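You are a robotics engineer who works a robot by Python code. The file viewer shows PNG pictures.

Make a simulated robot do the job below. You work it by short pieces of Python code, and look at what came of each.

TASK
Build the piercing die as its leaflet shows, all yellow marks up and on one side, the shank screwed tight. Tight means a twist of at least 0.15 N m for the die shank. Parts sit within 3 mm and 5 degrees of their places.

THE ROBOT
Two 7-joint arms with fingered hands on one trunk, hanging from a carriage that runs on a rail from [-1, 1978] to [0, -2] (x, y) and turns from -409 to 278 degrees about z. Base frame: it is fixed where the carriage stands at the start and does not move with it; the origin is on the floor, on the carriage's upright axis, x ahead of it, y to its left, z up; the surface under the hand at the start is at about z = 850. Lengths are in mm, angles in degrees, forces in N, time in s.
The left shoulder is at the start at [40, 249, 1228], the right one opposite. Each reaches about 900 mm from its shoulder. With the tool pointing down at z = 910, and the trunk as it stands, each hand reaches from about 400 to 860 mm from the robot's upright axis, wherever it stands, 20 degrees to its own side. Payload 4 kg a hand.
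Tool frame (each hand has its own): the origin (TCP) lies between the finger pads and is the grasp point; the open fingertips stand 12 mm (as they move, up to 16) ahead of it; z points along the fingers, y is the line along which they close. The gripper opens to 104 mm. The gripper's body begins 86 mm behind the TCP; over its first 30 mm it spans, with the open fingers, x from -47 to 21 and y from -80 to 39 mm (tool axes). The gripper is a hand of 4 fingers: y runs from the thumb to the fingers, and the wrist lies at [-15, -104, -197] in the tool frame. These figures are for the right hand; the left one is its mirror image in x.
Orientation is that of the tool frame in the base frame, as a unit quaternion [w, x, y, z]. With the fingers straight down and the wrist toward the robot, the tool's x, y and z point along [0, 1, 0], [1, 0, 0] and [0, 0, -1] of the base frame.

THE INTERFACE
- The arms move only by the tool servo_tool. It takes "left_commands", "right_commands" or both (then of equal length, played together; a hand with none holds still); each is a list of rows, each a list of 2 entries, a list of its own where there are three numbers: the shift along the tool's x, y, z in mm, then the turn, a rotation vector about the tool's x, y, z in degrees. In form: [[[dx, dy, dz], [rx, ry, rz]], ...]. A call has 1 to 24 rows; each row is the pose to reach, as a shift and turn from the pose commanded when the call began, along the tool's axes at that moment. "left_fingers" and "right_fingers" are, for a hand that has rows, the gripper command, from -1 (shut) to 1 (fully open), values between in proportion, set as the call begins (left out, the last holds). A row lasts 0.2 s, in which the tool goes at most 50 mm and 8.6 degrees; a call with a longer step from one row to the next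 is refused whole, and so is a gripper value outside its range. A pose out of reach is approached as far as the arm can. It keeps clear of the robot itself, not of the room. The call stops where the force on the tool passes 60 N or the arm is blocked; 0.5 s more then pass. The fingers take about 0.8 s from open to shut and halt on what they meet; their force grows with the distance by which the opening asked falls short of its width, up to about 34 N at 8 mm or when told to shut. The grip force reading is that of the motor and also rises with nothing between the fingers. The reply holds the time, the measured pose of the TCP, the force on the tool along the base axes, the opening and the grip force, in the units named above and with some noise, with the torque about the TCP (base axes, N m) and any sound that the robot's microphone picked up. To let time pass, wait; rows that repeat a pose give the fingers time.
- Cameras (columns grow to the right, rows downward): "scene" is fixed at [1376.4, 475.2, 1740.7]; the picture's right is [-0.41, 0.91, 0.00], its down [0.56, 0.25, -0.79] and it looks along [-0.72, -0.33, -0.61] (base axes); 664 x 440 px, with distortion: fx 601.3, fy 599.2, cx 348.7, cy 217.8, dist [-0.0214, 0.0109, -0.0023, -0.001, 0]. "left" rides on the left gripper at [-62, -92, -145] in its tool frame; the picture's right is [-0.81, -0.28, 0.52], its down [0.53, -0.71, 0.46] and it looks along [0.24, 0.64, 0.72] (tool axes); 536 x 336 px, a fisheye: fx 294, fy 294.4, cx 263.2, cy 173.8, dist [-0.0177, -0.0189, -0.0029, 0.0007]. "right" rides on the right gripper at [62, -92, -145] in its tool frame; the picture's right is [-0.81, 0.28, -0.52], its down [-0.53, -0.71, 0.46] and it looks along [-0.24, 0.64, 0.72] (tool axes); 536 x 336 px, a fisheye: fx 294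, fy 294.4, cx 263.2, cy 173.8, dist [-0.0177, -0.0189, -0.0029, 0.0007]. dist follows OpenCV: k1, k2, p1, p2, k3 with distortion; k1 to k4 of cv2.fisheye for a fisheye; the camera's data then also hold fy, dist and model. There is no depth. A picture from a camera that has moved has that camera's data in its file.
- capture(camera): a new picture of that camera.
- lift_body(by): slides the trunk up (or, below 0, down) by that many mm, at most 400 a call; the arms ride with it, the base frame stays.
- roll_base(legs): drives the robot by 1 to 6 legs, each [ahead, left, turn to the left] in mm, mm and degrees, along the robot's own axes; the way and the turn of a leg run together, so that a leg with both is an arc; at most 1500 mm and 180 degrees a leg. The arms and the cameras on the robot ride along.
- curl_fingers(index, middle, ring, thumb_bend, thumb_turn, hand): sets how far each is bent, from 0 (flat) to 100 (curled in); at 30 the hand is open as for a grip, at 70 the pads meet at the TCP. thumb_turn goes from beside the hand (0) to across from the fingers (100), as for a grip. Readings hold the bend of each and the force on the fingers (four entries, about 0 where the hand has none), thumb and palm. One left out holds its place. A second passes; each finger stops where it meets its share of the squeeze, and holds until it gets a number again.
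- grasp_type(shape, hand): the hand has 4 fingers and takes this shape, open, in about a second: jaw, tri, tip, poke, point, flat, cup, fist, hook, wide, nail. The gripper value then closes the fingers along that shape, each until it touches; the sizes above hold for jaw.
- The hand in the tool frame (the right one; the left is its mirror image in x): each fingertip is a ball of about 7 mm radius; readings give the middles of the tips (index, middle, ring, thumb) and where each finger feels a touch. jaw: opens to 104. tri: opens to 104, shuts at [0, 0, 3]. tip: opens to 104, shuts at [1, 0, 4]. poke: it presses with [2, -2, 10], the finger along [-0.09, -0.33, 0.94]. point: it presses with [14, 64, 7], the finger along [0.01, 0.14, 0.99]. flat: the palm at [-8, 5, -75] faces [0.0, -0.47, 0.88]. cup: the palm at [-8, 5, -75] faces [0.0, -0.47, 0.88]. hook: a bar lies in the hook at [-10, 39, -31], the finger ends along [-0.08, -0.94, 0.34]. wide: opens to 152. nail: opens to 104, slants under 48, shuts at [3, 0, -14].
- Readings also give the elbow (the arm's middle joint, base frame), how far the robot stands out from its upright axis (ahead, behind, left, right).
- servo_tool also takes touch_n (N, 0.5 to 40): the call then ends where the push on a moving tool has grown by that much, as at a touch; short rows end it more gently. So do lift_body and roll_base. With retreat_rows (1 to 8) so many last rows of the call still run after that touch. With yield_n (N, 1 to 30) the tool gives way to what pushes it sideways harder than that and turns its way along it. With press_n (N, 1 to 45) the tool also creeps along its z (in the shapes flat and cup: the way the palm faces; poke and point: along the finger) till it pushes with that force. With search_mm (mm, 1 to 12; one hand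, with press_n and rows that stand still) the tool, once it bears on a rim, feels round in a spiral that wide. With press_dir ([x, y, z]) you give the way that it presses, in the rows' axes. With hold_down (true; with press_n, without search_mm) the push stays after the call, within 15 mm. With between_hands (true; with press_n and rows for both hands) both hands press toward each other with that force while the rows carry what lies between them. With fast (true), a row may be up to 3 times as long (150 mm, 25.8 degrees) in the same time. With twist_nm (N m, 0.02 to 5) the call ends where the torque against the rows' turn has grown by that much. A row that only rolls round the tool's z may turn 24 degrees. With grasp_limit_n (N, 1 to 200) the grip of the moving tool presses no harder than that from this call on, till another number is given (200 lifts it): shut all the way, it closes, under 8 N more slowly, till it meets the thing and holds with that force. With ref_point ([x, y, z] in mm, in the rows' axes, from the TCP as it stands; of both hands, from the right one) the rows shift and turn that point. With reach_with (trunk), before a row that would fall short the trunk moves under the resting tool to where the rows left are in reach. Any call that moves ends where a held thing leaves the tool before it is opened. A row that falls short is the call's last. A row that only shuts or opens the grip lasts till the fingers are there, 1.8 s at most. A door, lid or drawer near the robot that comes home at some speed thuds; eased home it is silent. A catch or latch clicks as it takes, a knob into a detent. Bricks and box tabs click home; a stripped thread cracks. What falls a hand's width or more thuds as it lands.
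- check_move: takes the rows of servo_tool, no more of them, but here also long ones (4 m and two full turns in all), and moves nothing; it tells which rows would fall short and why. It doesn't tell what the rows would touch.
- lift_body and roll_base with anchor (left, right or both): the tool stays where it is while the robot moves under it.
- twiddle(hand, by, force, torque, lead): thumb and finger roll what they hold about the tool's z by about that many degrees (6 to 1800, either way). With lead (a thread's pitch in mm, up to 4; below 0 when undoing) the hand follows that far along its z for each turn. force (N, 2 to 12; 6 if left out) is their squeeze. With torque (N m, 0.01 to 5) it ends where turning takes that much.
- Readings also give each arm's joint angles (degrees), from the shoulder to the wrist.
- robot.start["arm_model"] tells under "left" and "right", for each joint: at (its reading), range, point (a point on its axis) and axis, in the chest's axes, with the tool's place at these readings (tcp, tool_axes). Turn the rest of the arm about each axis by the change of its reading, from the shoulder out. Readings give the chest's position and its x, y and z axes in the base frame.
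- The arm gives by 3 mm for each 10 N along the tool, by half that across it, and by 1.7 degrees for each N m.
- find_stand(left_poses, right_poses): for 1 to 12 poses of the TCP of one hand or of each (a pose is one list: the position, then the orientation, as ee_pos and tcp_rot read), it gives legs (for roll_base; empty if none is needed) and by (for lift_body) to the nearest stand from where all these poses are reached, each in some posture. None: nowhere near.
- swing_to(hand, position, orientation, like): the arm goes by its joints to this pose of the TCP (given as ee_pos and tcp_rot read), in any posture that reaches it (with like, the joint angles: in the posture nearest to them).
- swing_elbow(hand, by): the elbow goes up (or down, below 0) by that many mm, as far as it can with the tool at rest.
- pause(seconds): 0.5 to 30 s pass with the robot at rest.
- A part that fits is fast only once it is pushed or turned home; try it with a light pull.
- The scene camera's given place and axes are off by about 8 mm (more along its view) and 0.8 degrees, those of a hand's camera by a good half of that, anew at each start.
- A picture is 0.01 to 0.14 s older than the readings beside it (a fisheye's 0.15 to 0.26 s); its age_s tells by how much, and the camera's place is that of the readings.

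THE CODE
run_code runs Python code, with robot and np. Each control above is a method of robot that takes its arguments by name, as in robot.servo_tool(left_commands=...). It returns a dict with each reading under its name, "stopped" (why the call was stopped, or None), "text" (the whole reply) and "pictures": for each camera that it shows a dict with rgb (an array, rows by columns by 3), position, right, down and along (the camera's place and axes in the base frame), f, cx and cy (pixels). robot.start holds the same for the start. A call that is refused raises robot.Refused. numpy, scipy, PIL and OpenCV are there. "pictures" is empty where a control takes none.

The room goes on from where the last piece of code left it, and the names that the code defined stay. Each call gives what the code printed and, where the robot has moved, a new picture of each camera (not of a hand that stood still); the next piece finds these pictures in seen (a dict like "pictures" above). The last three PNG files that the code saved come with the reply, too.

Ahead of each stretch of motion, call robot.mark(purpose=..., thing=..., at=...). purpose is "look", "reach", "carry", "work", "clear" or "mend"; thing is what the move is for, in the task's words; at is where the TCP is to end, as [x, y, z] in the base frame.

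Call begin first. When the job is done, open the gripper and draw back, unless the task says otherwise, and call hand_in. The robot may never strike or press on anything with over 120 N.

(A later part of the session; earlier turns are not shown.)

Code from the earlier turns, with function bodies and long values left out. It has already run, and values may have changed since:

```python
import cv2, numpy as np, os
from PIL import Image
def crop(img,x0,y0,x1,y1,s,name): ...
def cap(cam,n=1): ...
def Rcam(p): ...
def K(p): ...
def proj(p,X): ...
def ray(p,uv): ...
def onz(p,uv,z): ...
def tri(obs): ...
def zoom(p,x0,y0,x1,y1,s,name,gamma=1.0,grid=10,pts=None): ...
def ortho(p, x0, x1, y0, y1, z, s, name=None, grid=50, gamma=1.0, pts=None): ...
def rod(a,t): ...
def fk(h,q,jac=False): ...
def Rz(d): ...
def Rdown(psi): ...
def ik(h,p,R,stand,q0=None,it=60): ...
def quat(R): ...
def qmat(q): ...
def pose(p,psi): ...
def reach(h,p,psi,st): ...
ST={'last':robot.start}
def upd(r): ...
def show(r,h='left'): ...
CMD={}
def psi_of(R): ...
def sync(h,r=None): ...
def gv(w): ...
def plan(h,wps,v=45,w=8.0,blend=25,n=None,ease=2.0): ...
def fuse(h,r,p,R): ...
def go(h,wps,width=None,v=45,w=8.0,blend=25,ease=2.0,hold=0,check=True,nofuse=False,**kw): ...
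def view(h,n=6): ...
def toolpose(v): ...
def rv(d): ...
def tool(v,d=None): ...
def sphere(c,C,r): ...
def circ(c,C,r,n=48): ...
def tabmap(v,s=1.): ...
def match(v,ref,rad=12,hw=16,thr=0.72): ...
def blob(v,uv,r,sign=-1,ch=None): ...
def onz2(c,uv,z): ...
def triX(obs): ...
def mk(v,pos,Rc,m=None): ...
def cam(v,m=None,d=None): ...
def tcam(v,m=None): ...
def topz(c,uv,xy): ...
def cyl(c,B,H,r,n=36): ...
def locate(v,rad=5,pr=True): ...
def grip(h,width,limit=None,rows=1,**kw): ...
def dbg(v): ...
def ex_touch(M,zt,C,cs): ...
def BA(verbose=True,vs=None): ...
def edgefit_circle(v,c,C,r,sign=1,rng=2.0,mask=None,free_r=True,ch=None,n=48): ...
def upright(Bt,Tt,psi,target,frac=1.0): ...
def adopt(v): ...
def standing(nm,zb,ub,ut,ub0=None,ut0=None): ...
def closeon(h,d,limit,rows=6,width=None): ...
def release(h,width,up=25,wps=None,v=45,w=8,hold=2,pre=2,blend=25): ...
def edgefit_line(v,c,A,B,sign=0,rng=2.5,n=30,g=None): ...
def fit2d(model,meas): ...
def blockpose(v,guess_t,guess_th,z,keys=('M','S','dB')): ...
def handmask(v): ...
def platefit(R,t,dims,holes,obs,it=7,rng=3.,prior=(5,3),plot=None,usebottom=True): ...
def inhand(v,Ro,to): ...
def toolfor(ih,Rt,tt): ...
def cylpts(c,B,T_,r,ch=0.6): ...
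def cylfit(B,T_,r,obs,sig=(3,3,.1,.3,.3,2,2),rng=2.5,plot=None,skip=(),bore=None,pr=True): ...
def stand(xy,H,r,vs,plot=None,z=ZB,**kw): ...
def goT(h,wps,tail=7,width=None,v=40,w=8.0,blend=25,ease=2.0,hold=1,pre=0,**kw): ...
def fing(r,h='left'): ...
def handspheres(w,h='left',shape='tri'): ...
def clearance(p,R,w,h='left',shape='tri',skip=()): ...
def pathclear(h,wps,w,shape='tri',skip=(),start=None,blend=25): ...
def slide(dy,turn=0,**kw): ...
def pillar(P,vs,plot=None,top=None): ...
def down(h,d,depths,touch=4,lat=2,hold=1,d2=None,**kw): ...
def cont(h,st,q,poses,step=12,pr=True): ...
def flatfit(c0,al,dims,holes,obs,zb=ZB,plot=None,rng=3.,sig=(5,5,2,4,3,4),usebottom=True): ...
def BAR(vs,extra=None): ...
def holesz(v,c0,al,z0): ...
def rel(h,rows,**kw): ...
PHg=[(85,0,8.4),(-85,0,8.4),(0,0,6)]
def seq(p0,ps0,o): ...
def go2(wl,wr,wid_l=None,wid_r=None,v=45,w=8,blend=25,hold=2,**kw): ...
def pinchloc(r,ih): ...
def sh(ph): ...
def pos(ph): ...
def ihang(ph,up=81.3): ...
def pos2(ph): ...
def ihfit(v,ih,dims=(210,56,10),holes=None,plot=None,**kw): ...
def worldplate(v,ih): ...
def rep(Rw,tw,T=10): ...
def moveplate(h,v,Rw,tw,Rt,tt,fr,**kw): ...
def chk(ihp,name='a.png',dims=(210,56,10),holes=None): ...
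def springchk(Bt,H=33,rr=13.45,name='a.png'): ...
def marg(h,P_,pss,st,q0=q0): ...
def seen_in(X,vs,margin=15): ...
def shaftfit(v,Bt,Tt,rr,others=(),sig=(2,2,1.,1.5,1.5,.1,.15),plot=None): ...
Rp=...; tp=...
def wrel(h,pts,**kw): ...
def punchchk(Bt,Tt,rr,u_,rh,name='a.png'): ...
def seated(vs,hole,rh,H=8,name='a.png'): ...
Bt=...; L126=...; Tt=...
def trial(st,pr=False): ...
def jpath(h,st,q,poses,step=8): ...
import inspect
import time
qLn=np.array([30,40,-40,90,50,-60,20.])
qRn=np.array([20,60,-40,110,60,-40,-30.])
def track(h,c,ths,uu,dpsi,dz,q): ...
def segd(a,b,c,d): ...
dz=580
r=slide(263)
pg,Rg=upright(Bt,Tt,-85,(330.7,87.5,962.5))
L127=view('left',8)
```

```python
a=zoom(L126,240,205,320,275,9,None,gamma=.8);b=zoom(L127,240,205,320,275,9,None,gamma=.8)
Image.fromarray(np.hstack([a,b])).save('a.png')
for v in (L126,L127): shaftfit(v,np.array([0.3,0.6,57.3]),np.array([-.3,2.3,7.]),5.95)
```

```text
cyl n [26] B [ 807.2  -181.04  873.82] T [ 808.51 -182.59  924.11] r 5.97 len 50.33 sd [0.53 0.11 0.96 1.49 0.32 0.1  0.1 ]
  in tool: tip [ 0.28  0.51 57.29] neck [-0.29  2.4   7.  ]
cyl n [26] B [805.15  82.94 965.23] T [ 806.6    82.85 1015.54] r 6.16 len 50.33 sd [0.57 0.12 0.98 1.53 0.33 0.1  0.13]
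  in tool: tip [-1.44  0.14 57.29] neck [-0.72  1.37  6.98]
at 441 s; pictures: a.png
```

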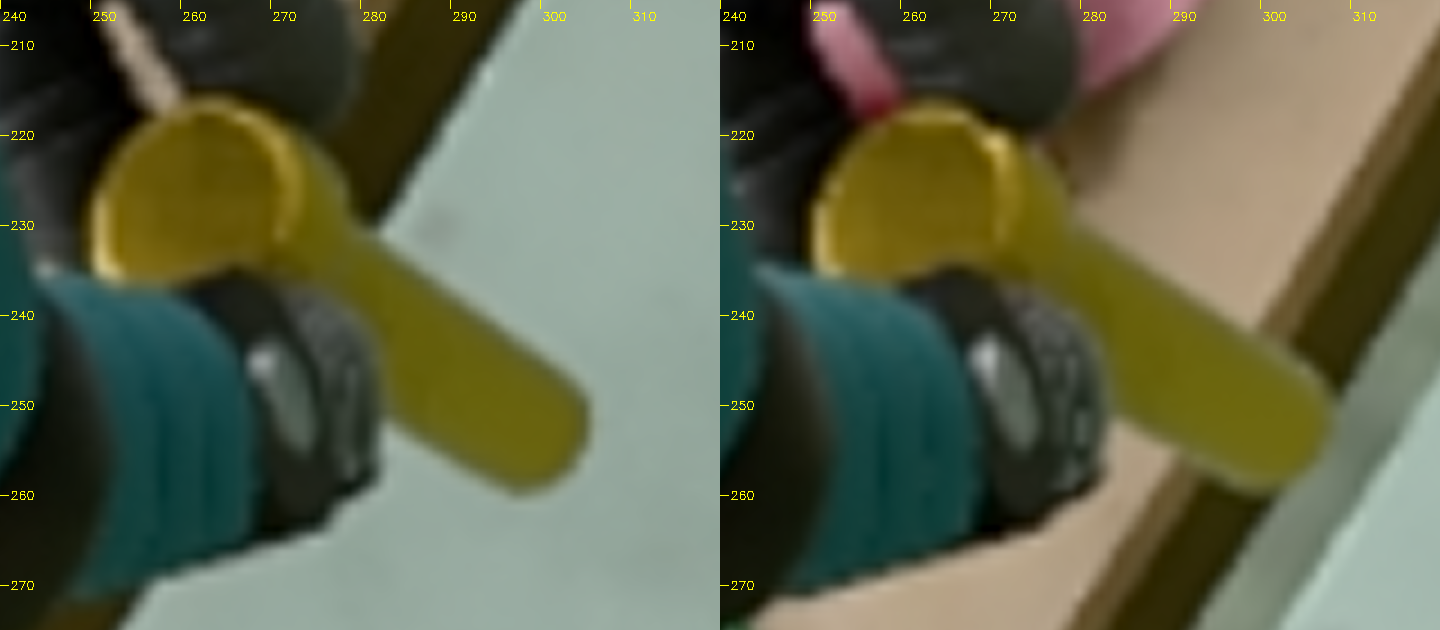

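```python
Bt=np.array([-1.44,.14,57.25]);Tt=np.array([-.7,1.5,7.])
pg,Rg=upright(Bt,Tt,-85,(330.7,87.5,963.5));print(pg)
r=goT('left',[((480,92,1056),-70),((pg[0],pg[1],1056),Rg),(pg,Rg)],tail=7,v=42,hold=2,blend=20)
if r: 
    L129,off=punchchk(Bt,Tt,5.95,30,6.4)
    shaftfit(L129,Bt,Tt,5.95);print(r['left_joint angles'])
```

```text
[ 331.15   89.23 1020.74]
t=445.7 stop: None | left [ 332.1   88.6 1021. ] psi -85.1 zax [ 0.97 -1.22] F [-0.9, 0.2, -1.3] T [-0.03, -0.01, -0.02] w 9.6 g 8.2
locate n 91 d [-0.09  0.56  0.34 -0.02  0.05  0.05] sd [0.19 0.2  0.15] tool [ 331.86   89.4  1021.84] cmd [ 331.15   89.23 1020.74]
fit n [173] medres 0.13 t [300.26  87.68 958.36] rot [-0.01 -0.22 -0.1 ] sd [0.18 0.08 0.18 0.18 0.23 0.09]
tip [331.23  87.84 964.6 ] neck [ 331.39   87.69 1014.87] hole [330.26  87.63 958.47] offset [-0.97 -0.21 -6.12]
cyl n [27] B [330.65  86.09 964.75] T [ 331.77   86.14 1015.01] r 6.00 len 50.27 sd [0.37 0.46 0.98 1.   1.3  0.1  0.1 ]
  in tool: tip [-2.17  1.83 57.13] neck [-0.46  3.08  6.9 ]
[11.5, 52.1, -61.3, 118.0, 10.3, -44.0, 38.2]
at 446 s; pictures: scene, left, a.png
```

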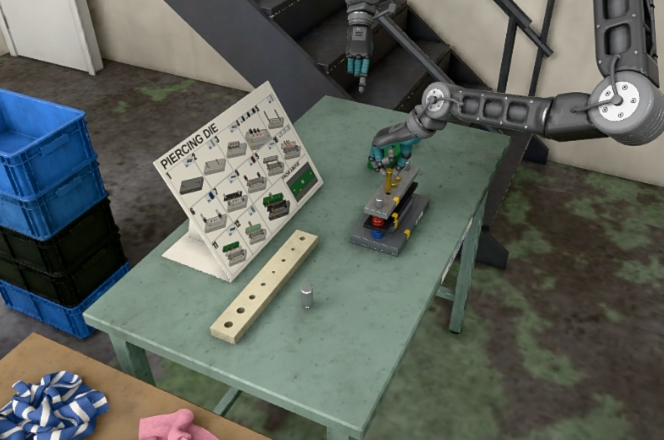

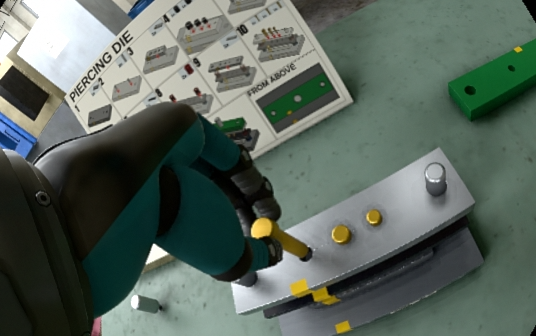

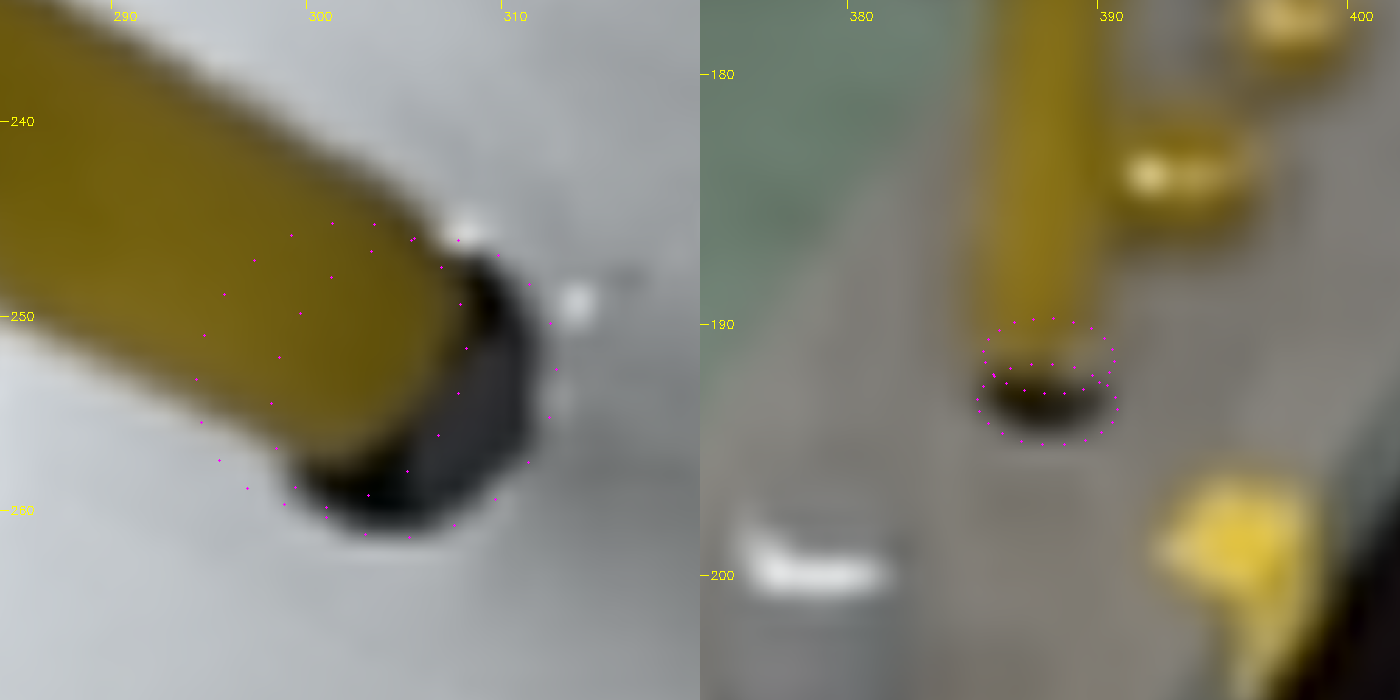

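```python
s=cap('scene',10)
B3,T3,_,_=shaftfit(L129,Bt,Tt,5.95,others=(s,))
Bt=np.array([-1.9,1.1,57.2]);Tt=np.array([-.6,2.3,7.])
p,R=tool(L129);d=np.array([330.26,87.63,958.47])-(p+R@Bt);print(d)
r=wrel('left',[(d[0],d[1],-2),(d[0],d[1],-4.3),(d[0],d[1],-4.3),(d[0],d[1],-4.3)],touch_n=3)
L130,off=punchchk(Bt,Tt,5.95,30,6.4)
```

```text
cyl n [27, 34] B [331.14  85.53 963.76] T [ 331.53   86.63 1014.02] r 6.07 len 50.27 sd [0.2  0.24 0.48 0.49 0.57 0.1  0.09]
  in tool: tip [-1.75  2.41 58.14] neck [-0.66  2.55  7.88]
[-0.6   0.79 -6.2 ]
t=446.6 stop: None | left [ 331.8   90.7 1017.3] psi -85.1 zax [ 0.97 -1.22] F [-0.2, -0.1, -0.5] T [0.01, 0.05, 0.01] w 8.1 g 5.5
  tips [[-9.6, 12.2, 3.6], [9.6, 11.0, 4.7], [25.0, -4.3, -64.8], [-1.8, -11.5, 2.6]] touch [[-7.0, 9.0, 4.4], [5.9, 7.8, 4.8], None, [-2.2, -6.2, 2.7]] ff [3.4, 2.5, 0.0, 0.0, 4.9, 0.0]
locate n 88 d [ 0.72 -0.62  0.22 -0.04  0.03  0.07] sd [0.19 0.19 0.15] tool [ 331.95   90.4  1017.93] cmd [ 330.55   90.02 1016.44]
fit n [174] medres 0.13 t [300.06  87.65 958.34] rot [ 0.02 -0.44 -0.02] sd [0.19 0.08 0.18 0.17 0.23 0.09]
tip [331.01  87.84 960.75] neck [ 331.66   87.9  1010.98] hole [330.06  87.64 958.57] offset [-0.96 -0.21 -2.19]
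at 447 s; pictures: scene, left, a.png
```

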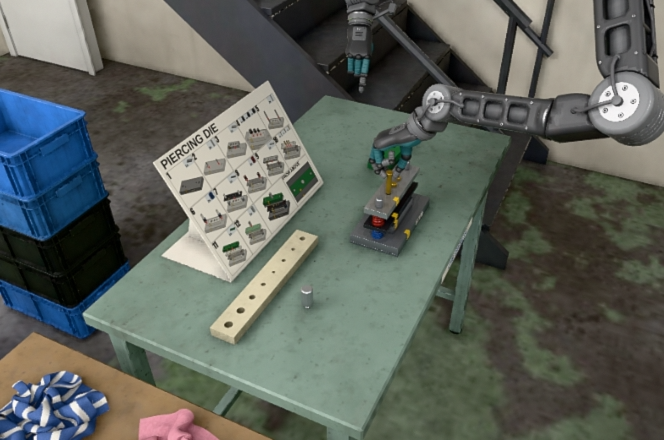

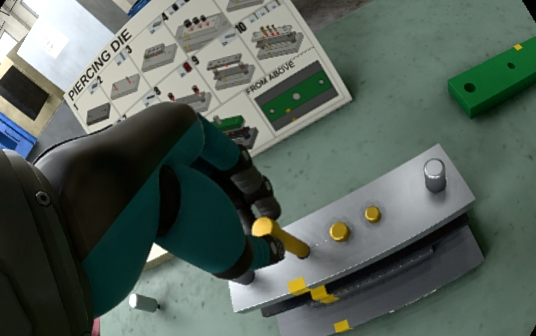

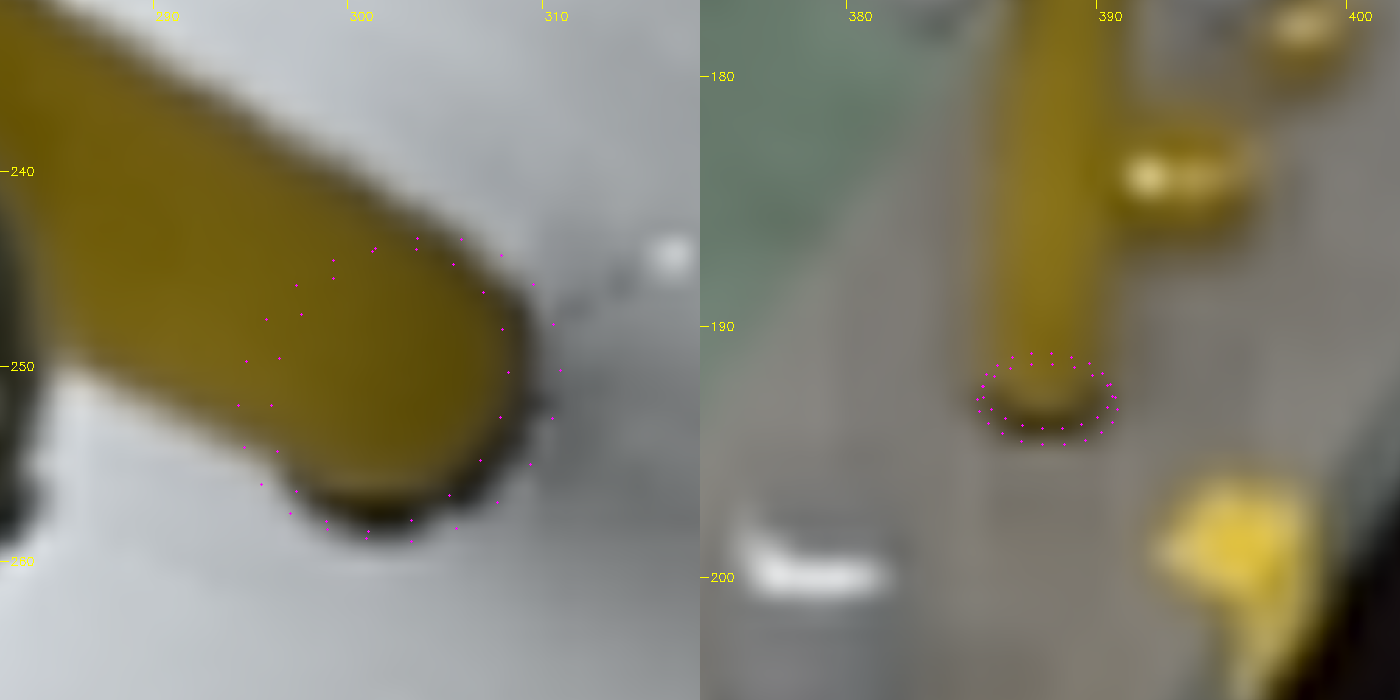

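```python
s=cap('scene',12)
B3,T3,Bw,Tw=shaftfit(L130,Bt,Tt,5.95,others=(s,))
a=zoom(L130,284,234,318,268,20,None,gamma=.7);b=zoom(s,378,180,398,200,34,None,gamma=.8)
Image.fromarray(np.hstack([a[:680],b[:680]])).save('a.png')
c=cam(s);print(proj(c,np.array([330.06,87.64,958.57])),proj(c,Bw),proj(cam(L130),np.array([330.06,87.64,958.57])),proj(cam(L130),Bw))
g=s['rgbf'];yy=g[...,0]-g[...,2]
for row in range(180,194,2):
    w=np.clip(yy[row,384:392]-yy[row,383],0,None);print(row,np.round(yy[row,383:394]))
print(np.round(g[193:196,383:394].mean(2)))
```

```text
cyl n [27, 33] B [330.41  87.53 958.34] T [ 331.45   87.27 1008.56] r 6.41 len 50.23 sd [0.16 0.18 0.36 0.47 0.51 0.1  0.15]
  in tool: tip [-2.56  1.3  59.61] neck [-0.9   2.85  9.43]
[388.04 193.08] [387.93 193.23] [303.39 251.11] [303.09 251.24]
180 [-0.  6. 20. 46. 76. 93. 94. 80. 55. 35. 26.]
182 [ 5. 12. 28. 56. 84. 98. 98. 88. 77. 74. 76.]
184 [  9.  15.  32.  62.  89. 101. 100.  94.  91.  95. 101.]
186 [ 10.  16.  35.  66.  92. 101.  97.  84.  70.  65.  65.]
188 [11. 17. 37. 67. 91. 99. 90. 67. 42. 27. 22.]
190 [10. 18. 37. 66. 89. 94. 83. 59. 34. 18. 13.]
192 [10. 16. 32. 58. 78. 82. 70. 48. 27. 15. 12.]
[[100.  93.  74.  51.  59.  63.  53.  48.  77.  86.  92.]
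 [101.  99.  92.  63.  37.  35.  40.  61.  90.  94.  96.]
 [100. 101. 104.  92.  90.  93.  90.  91. 102.  99.  97.]]
at 447 s; pictures: a.png
```

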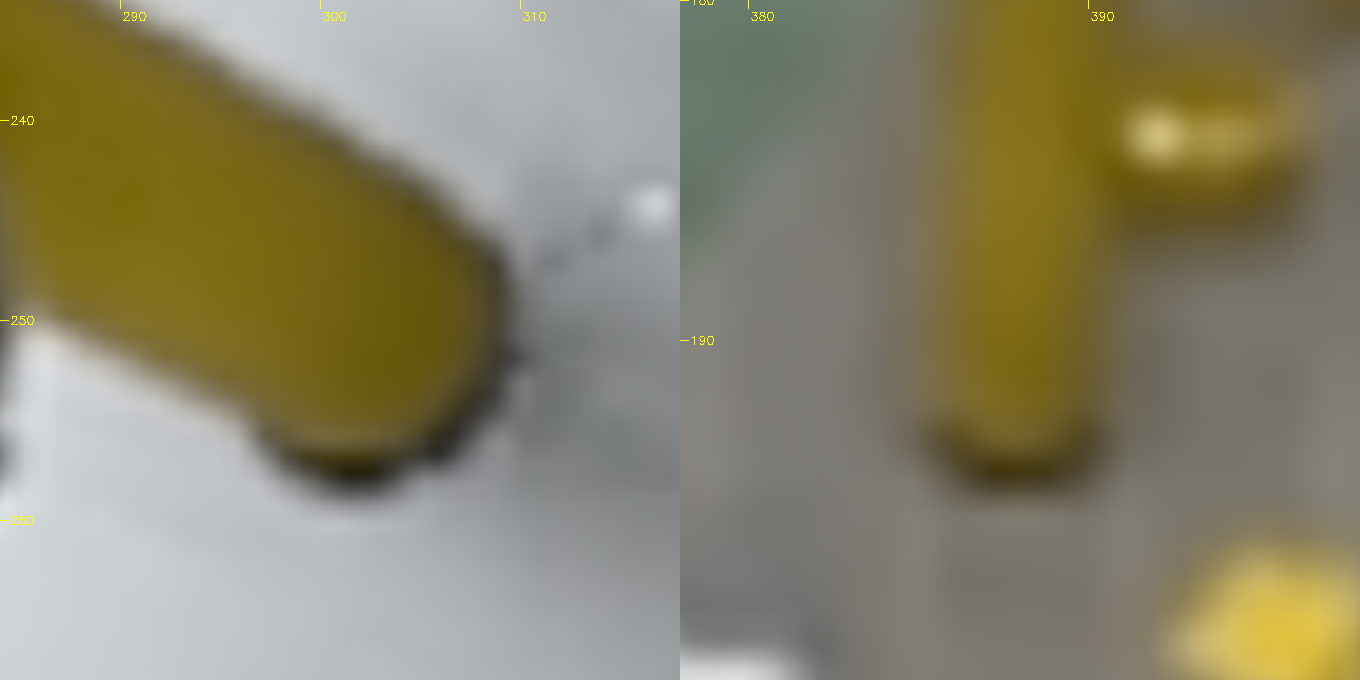

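```python
r=down('left',(0,0),[3,6,10,15,20,25,30,35,40,43,45],touch=3,lat=0,hold=1,d2=(-1.2,0))
L131=view('left',6);locate(L131)
```

```text
t=449.5 stop: None | left [329.8  89.1 973.2] psi -85.1 zax [ 0.97 -1.22] F [0.7, 0.2, 0.3] T [0.01, -0.02, 0.0] w 8.9 g 8.1
  tips [[-7.5, 13.4, 5.1], [8.7, 10.7, 3.7], [25.0, -4.3, -64.8], [0.1, -12.6, 2.8]] touch [[-6.4, 8.0, 2.7], [6.0, 8.1, 4.5], None, [-1.1, -8.0, 3.2]] ff [4.7, 4.9, 0.0, 0.0, 6.8, 0.0]
locate n 67 d [-0.13  0.99 -0.27  0.03  0.08  0.08] sd [0.2  0.18 0.17] tool [329.85  89.9  972.78] cmd [329.35  90.02 971.44]
at 450 s; pictures: scene, left
```

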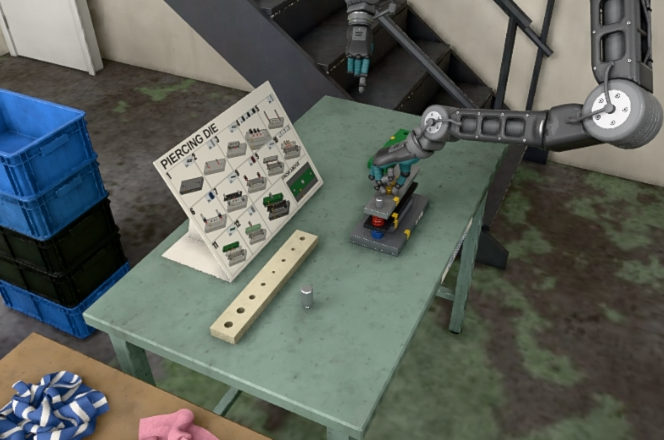

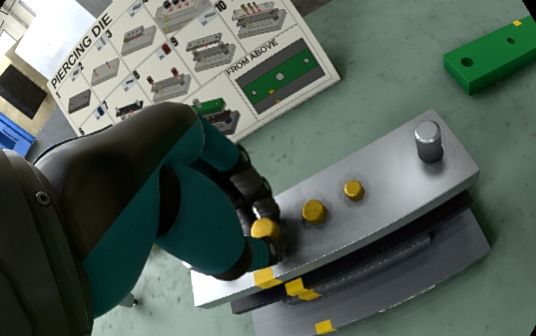

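```python
robot.mark(purpose='clear',thing='large punch',at=[329.4,90,1020])
r=release('left',40,up=48,v=20)
L132=view('left',10);locate(L132);s=cap('scene',10)
Rq,tq=platefit(Rp,tp,(210,56,14),[],[(L132,cam(L132),1)],prior=(1.,.3),usebottom=False)
seated([(L132,22),(s,14)],tq+Rq@[30,0,0],8.5)
```

```text
t=452.3 stop: None | left [ 330.2   89.9 1019.5] psi -85.1 zax [ 0.97 -1.22] F [0.3, -0.2, 0.3] T [0.01, 0.0, -0.01] w 41.0 g 0.1
locate n 88 d [ 0.63  0.36  0.08 -0.01  0.06  0.09] sd [0.2  0.2  0.16] tool [ 330.09   90.73 1020.23] cmd [ 329.35   90.02 1019.44]
fit n [176] medres 0.13 t [299.93  87.61 958.4 ] rot [-0.06 -0.47 -0.02] sd [0.16 0.08 0.18 0.16 0.21 0.09]
at 452 s; pictures: scene, left, a.png
```

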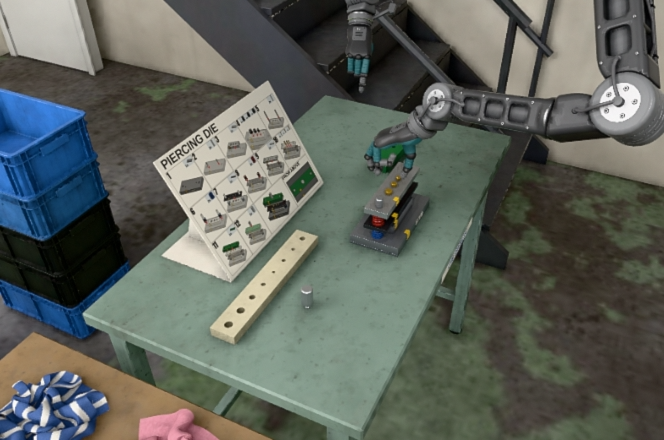

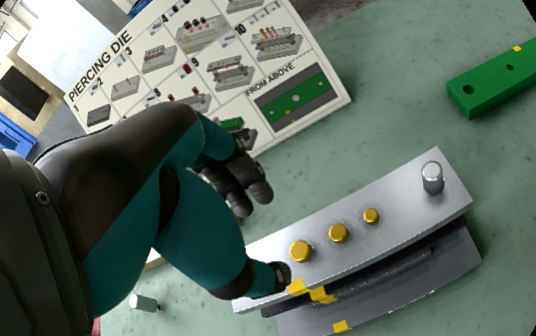

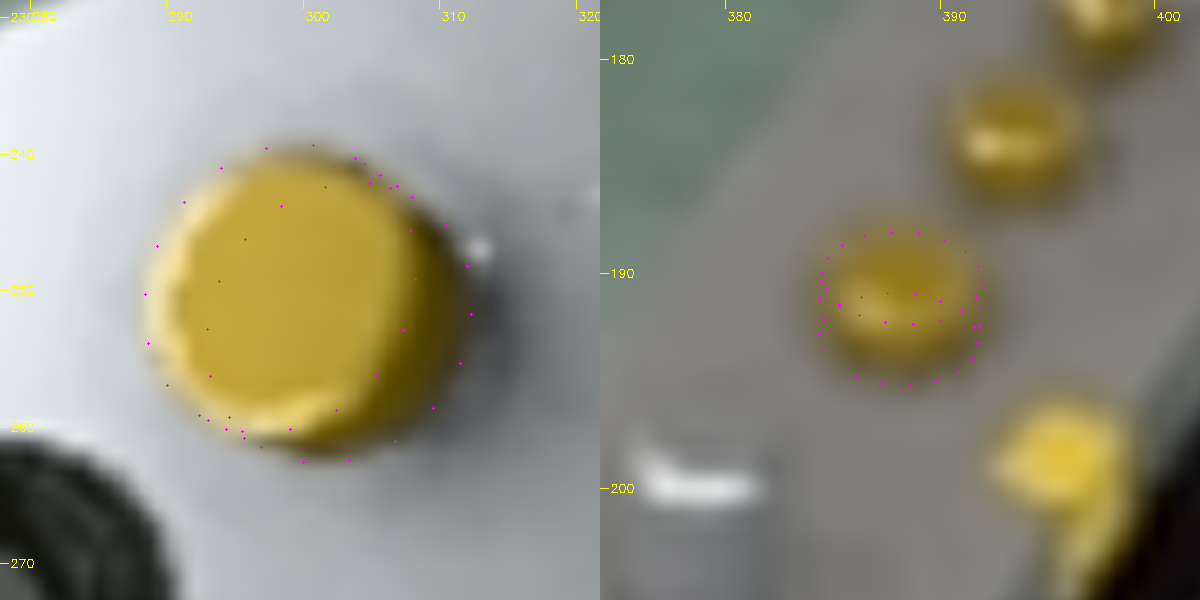

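```python
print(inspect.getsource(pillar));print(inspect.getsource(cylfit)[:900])
a=zoom(L132,220,50,350,150,7,None,gamma=.9,grid=0);b=zoom(L131,210,40,340,140,7,None,gamma=.9,grid=0)
Image.fromarray(np.hstack([a[:700],b[:700]])).save('a.png')
R133=view('right',10);locate(R133)
x=flatfit((-2.4,-27),175.8,(210,56,21.8),PHg,[(R133,cam(R133),1),(L132,cam(L132),.5),(s,cam(s),1)],plot='b.png')
```

```text
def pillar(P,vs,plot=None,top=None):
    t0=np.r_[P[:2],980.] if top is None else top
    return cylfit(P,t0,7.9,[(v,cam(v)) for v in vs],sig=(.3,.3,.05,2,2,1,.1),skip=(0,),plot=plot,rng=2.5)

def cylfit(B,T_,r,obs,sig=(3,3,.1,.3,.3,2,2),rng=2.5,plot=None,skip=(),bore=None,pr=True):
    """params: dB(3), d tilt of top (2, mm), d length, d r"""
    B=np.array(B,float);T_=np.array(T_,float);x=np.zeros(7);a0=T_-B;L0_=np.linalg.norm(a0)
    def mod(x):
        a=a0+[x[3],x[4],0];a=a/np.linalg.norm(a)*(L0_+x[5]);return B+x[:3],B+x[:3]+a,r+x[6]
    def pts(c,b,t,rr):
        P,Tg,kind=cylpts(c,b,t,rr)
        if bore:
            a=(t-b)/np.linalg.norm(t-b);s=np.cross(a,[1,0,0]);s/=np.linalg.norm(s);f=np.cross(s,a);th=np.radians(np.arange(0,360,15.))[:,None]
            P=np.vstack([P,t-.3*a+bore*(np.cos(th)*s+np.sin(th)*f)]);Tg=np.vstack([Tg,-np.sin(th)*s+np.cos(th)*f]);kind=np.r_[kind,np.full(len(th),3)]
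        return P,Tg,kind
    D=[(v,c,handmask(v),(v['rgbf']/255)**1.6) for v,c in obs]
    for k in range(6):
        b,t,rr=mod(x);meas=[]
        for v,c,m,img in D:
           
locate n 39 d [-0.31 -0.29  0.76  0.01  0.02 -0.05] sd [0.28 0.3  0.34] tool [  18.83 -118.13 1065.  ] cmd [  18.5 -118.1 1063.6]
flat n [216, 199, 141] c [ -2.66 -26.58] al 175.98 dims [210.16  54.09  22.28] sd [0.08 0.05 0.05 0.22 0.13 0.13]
at 452 s; pictures: a.png, b.png
```

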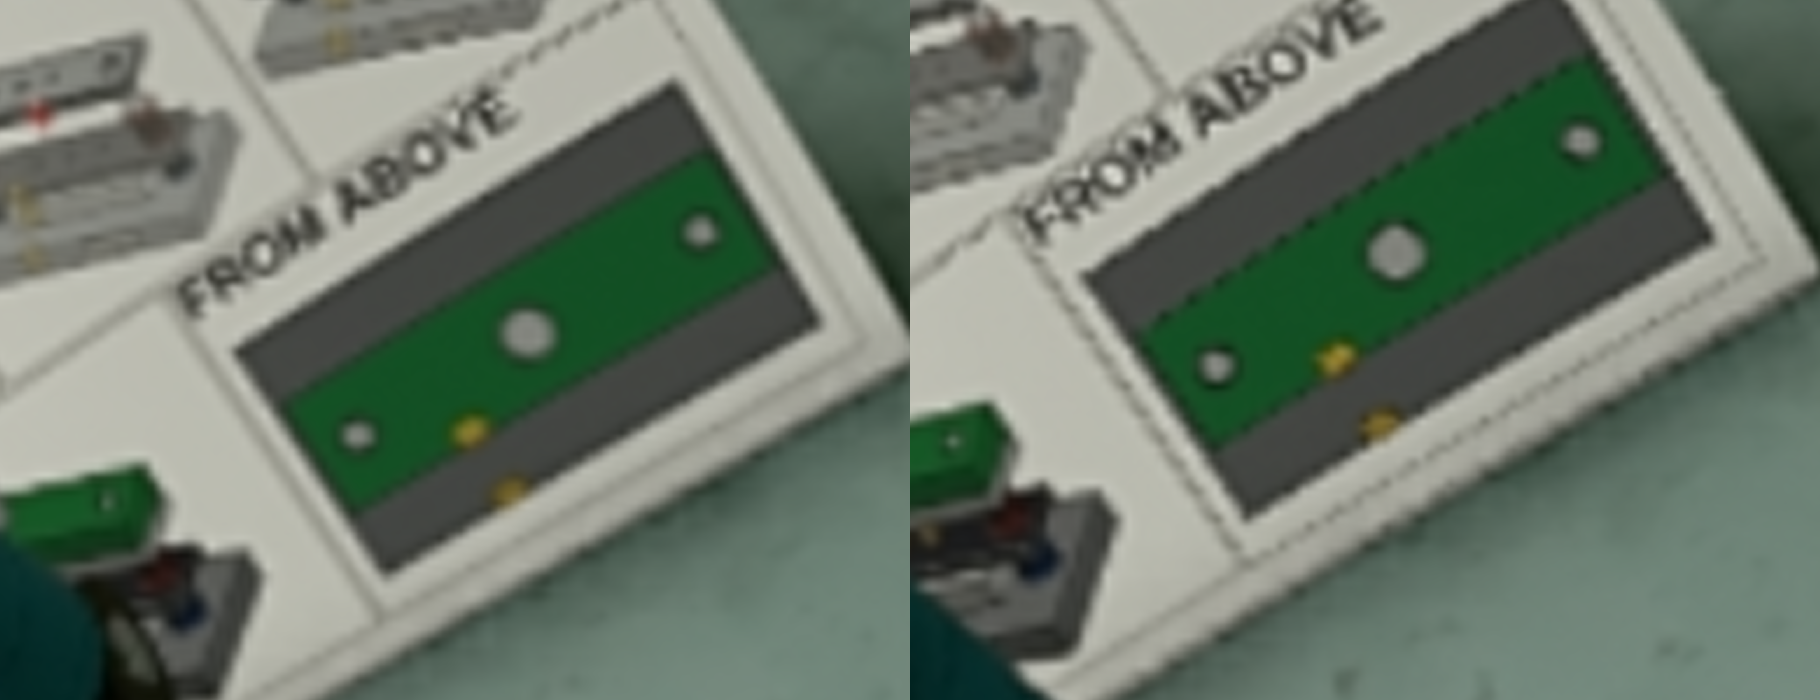

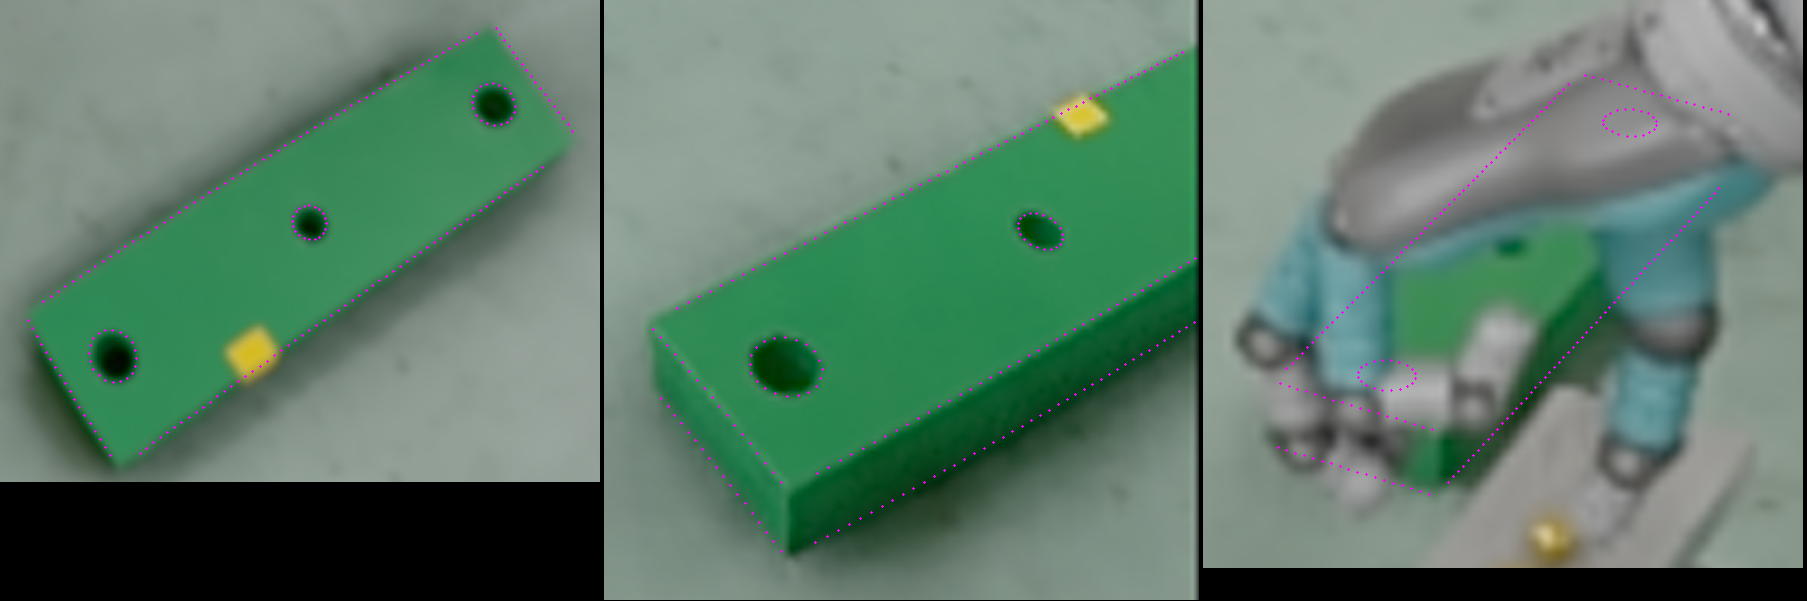

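```python
for nm,P,vs in (('B',(215.1,87.6,958),[L131,L132,L130,s]),('A',(385.1,87.6,958.8),[R133,s])):
    print(nm);cylfit(np.array(P),np.r_[P[:2],980.3],7.9,[(v,cam(v)) for v in vs],sig=(1,1,.05,.3,.3,1,.1),rng=2.5,plot=nm+'.png')
GC=np.array([-2.66,-26.6]);GA=176.0;AH=62.
def gp(c,al,u,z): return np.r_[np.array(c)+Rz(al)[:2,:2]@[u,0],z]
st=ST['last']['robot x, y, heading'];print(st);C0=np.array([st[0],st[1],0]);turn=-52.
def pre(p): return C0+Rz(-turn)@(p-C0)
pl=pre(gp(GC,GA,-AH,1022));pr_=pre(gp(GC,GA,AH,1022));psl=GA-90-turn-360;psr=GA+90-turn-360
print(pl,psl,pr_,psr)
wl=[((CMD['left']['p']+pl)/2+[0,0,6],-150),(pl,psl)];wr=[(pr_,psr)]
a,_,_=plan('left',wl,45,8.2);b,_,_=plan('right',wr,45,8.2,n=len(a));print(len(a))
print(robot.check_move(left_commands=a,right_commands=b)['text'])
stn=(st[1],st[2],ST['last']['chest position'][2])
print(jpath('left',stn,np.array(ST['last']['left_joint angles']),[(CMD['left']['p'],-85),(pl,psl)]),jpath('right',stn,np.array(ST['last']['right_joint angles']),[(CMD['right']['p'],20),(pr_,psr)]))
```

```text
B
cyl n [50, 50, 50, 15] B [215.73  88.79 957.99] T [215.91  88.89 979.76] r 8.00 len 21.77 sd [0.1  0.12 0.05 0.17 0.27 0.37 0.05]
A
cyl n [50, 49] B [388.07  88.67 958.79] T [388.04  88.61 973.04] r 7.87 len 14.25 sd [0.35 0.21 0.05 0.3  0.3  0.34 0.09]
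[0.4, 283.7, -50.7]
[ 284.52  136.32 1022.  ] -222.0 [ 201.55   44.17 1022.  ] -42.0
19
every row is in reach
left fingertips at the last pose, as now bent (base frame): [[271.0, 161.0, 1019.0], [258.0, 147.0, 1019.0], [273.0, 113.0, 1079.0], [306.0, 117.0, 1020.0]]
right fingertips at the last pose, as now bent (base frame): [[235.0, 13.0, 1018.0], [193.0, 40.0, 1069.0], [180.0, 30.0, 1077.0], [167.0, 74.0, 1019.0]]
('minq6 33', 'maxstep 14', 'marg 26', array([  47.,   37.,  -88.,   97.,   87.,  -84., -113.])) ('minq6 32', 'maxstep 22', 'marg 18', array([ -8.,  17., -54., 113., -25., -70.,  51.]))
at 452 s; pictures: scene, B.png, A.png
```

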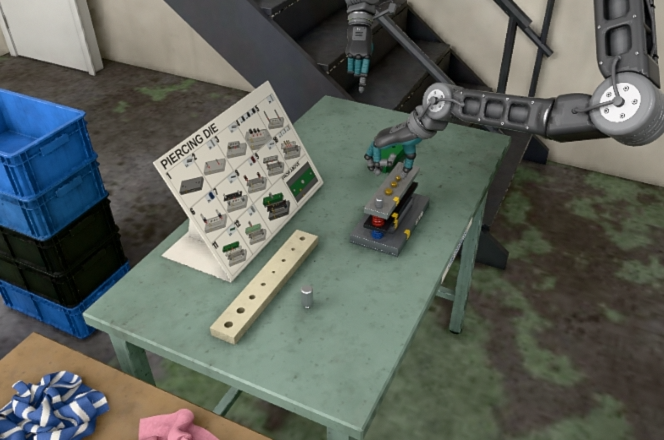

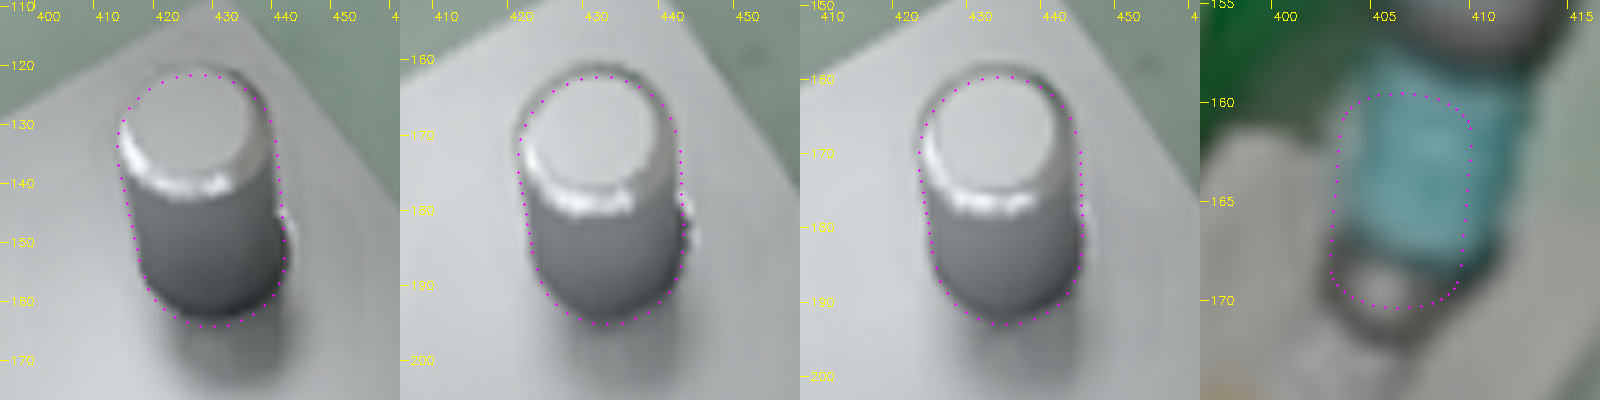

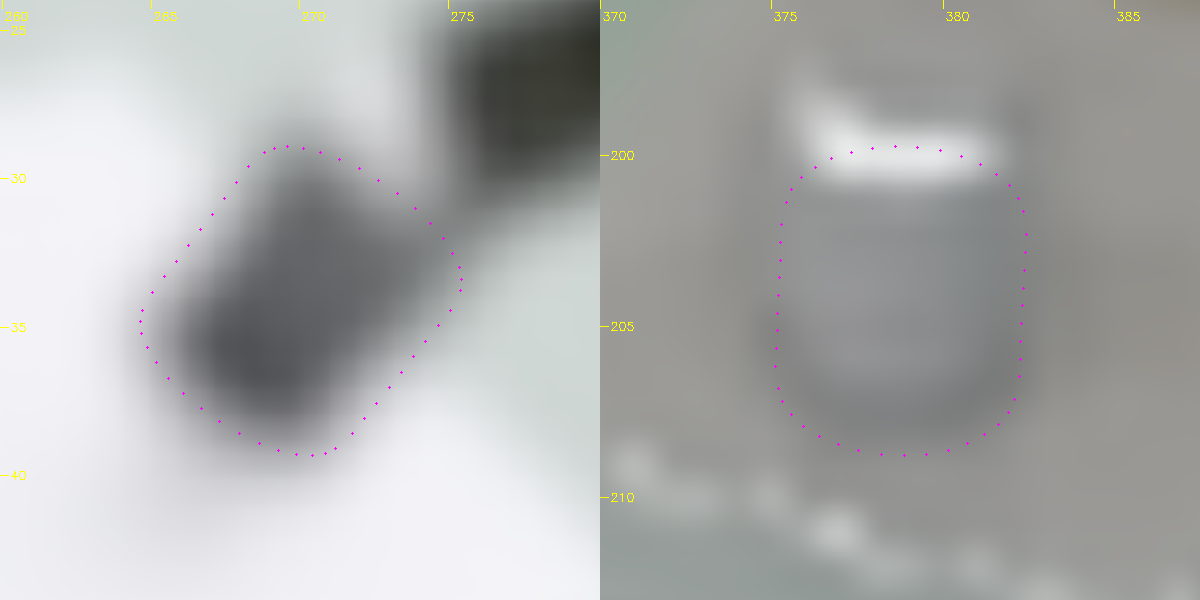

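```python
robot.mark(purpose='reach',thing='green top plate',at=[59.2,-30.9,864.5])
r=upd(robot.grasp_type(shape='tri',hand='right'))
r=go2(wl,wr,wid_l=80,wid_r=80,v=45,w=8.2,hold=2)
print(r['left_joint angles'],r['right_joint angles'],r['left_elbow'],r['right_elbow'],r['stands out'],r['chest position'])
L134=view('left',8);locate(L134);R134=view('right',8);locate(R134)
```

```text
t=457.8 stop: None | left [ 284.4  134.9 1021.8] psi 138.1 zax [0.36 0.04] F [-0.2, -0.8, -0.1] T [-0.04, -0.02, 0.05] w 78.4 g 0.0
t=457.8 stop: None | right [ 201.3   45.  1021.9] psi -42.1 zax [-0.05  0.1 ] F [0.2, 0.8, 0.0] T [0.02, -0.02, -0.01] w 80.1 g 0.1
[54.4, 36.1, -96.8, 96.7, 92.5, -79.3, -112.7] [-14.8, 11.5, -47.2, 113.5, -27.6, -66.9, 43.2] [490.9, 342.1, 1369.2] [-239.2, 119.3, 1217.8] [467.0, 94.0, 486.0, 363.0] [1.8, 286.0, 1535.7]
locate n 42 d [ 0.13  0.21  0.26 -0.    0.    0.04] sd [0.25 0.23 0.26] tool [ 285.65  135.1  1022.81] cmd [ 284.52  136.32 1022.  ]
locate n 51 d [-0.51 -0.15  0.53 -0.01  0.04  0.01] sd [0.21 0.26 0.22] tool [ 201.27   45.03 1022.09] cmd [ 201.55   44.17 1022.  ]
at 458 s; pictures: scene, right, left
```

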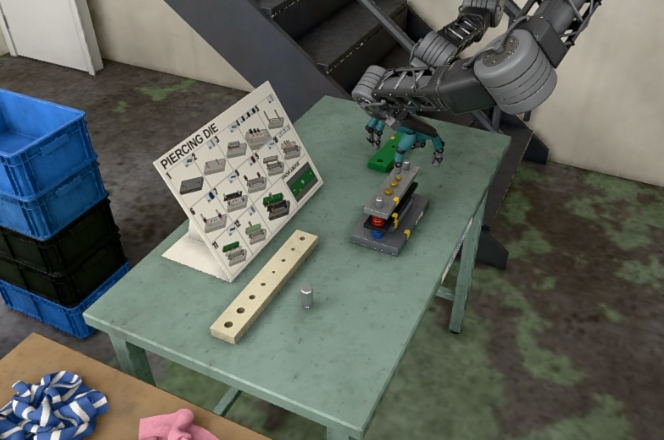

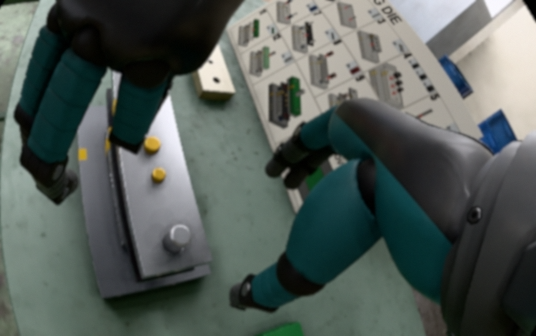

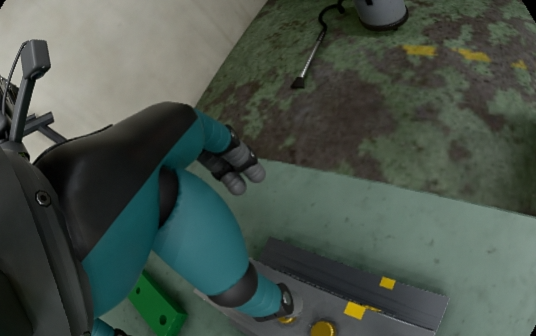

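```python
r=slide(0,-52)
r=upd(robot.lift_body(by=-122));sync('left');sync('right');show(r,'left');show(r,'right');print(r['robot x, y, heading'],r['chest position'])
time.sleep(.3)
L135=view('left',8);locate(L135);R135=view('right',8);locate(R135);s=cap('scene',6)
x=flatfit(GC,GA,(210,55,22.2),PHg,[(L135,cam(L135),1),(R135,cam(R135),1)],plot='a.png',sig=(5,5,2,1,1,.3))
```

```text
t 460.4 None [2.7, 283.1, -102.5] [-1.0, 285.5, 1535.4] [56.3, -33.1, 1023.3] [-67.6, -22.2, 1021.8]
t=462.4 stop: None | left [ 56.7 -33.6 900.2] psi 86.1 zax [ 0.22 -0.24] F [-0.2, -0.1, 0.6] T [-0.01, 0.0, 0.05] w 78.4 g 0.0
t=462.4 stop: None | right [-66.1 -22.  900.2] psi -94.0 zax [-0.11  0.12] F [-0.1, 0.4, 0.5] T [0.04, -0.05, 0.01] w 80.1 g 0.0
[2.7, 283.1, -102.5] [-0.9, 285.6, 1414.5]
locate n 26 d [0.3  1.45 0.47 0.01 0.01 0.03] sd [0.16 0.19 0.28] tool [ 57.86 -31.56 902.03] cmd [ 56.7 -33.6 900.2]
locate n 8 d [ 0.07  0.27  2.03 -0.02  0.    0.01] sd [0.31 0.38 0.36] tool [-65.24 -21.46 901.44] cmd [-66.1 -22.  900.2]
flat n [157, 173] c [ -2.83 -27.15] al 175.87 dims [207.15  55.68  22.1 ] sd [0.07 0.03 0.03 0.24 0.06 0.06]
at 462 s; pictures: scene, right, left, a.png
```

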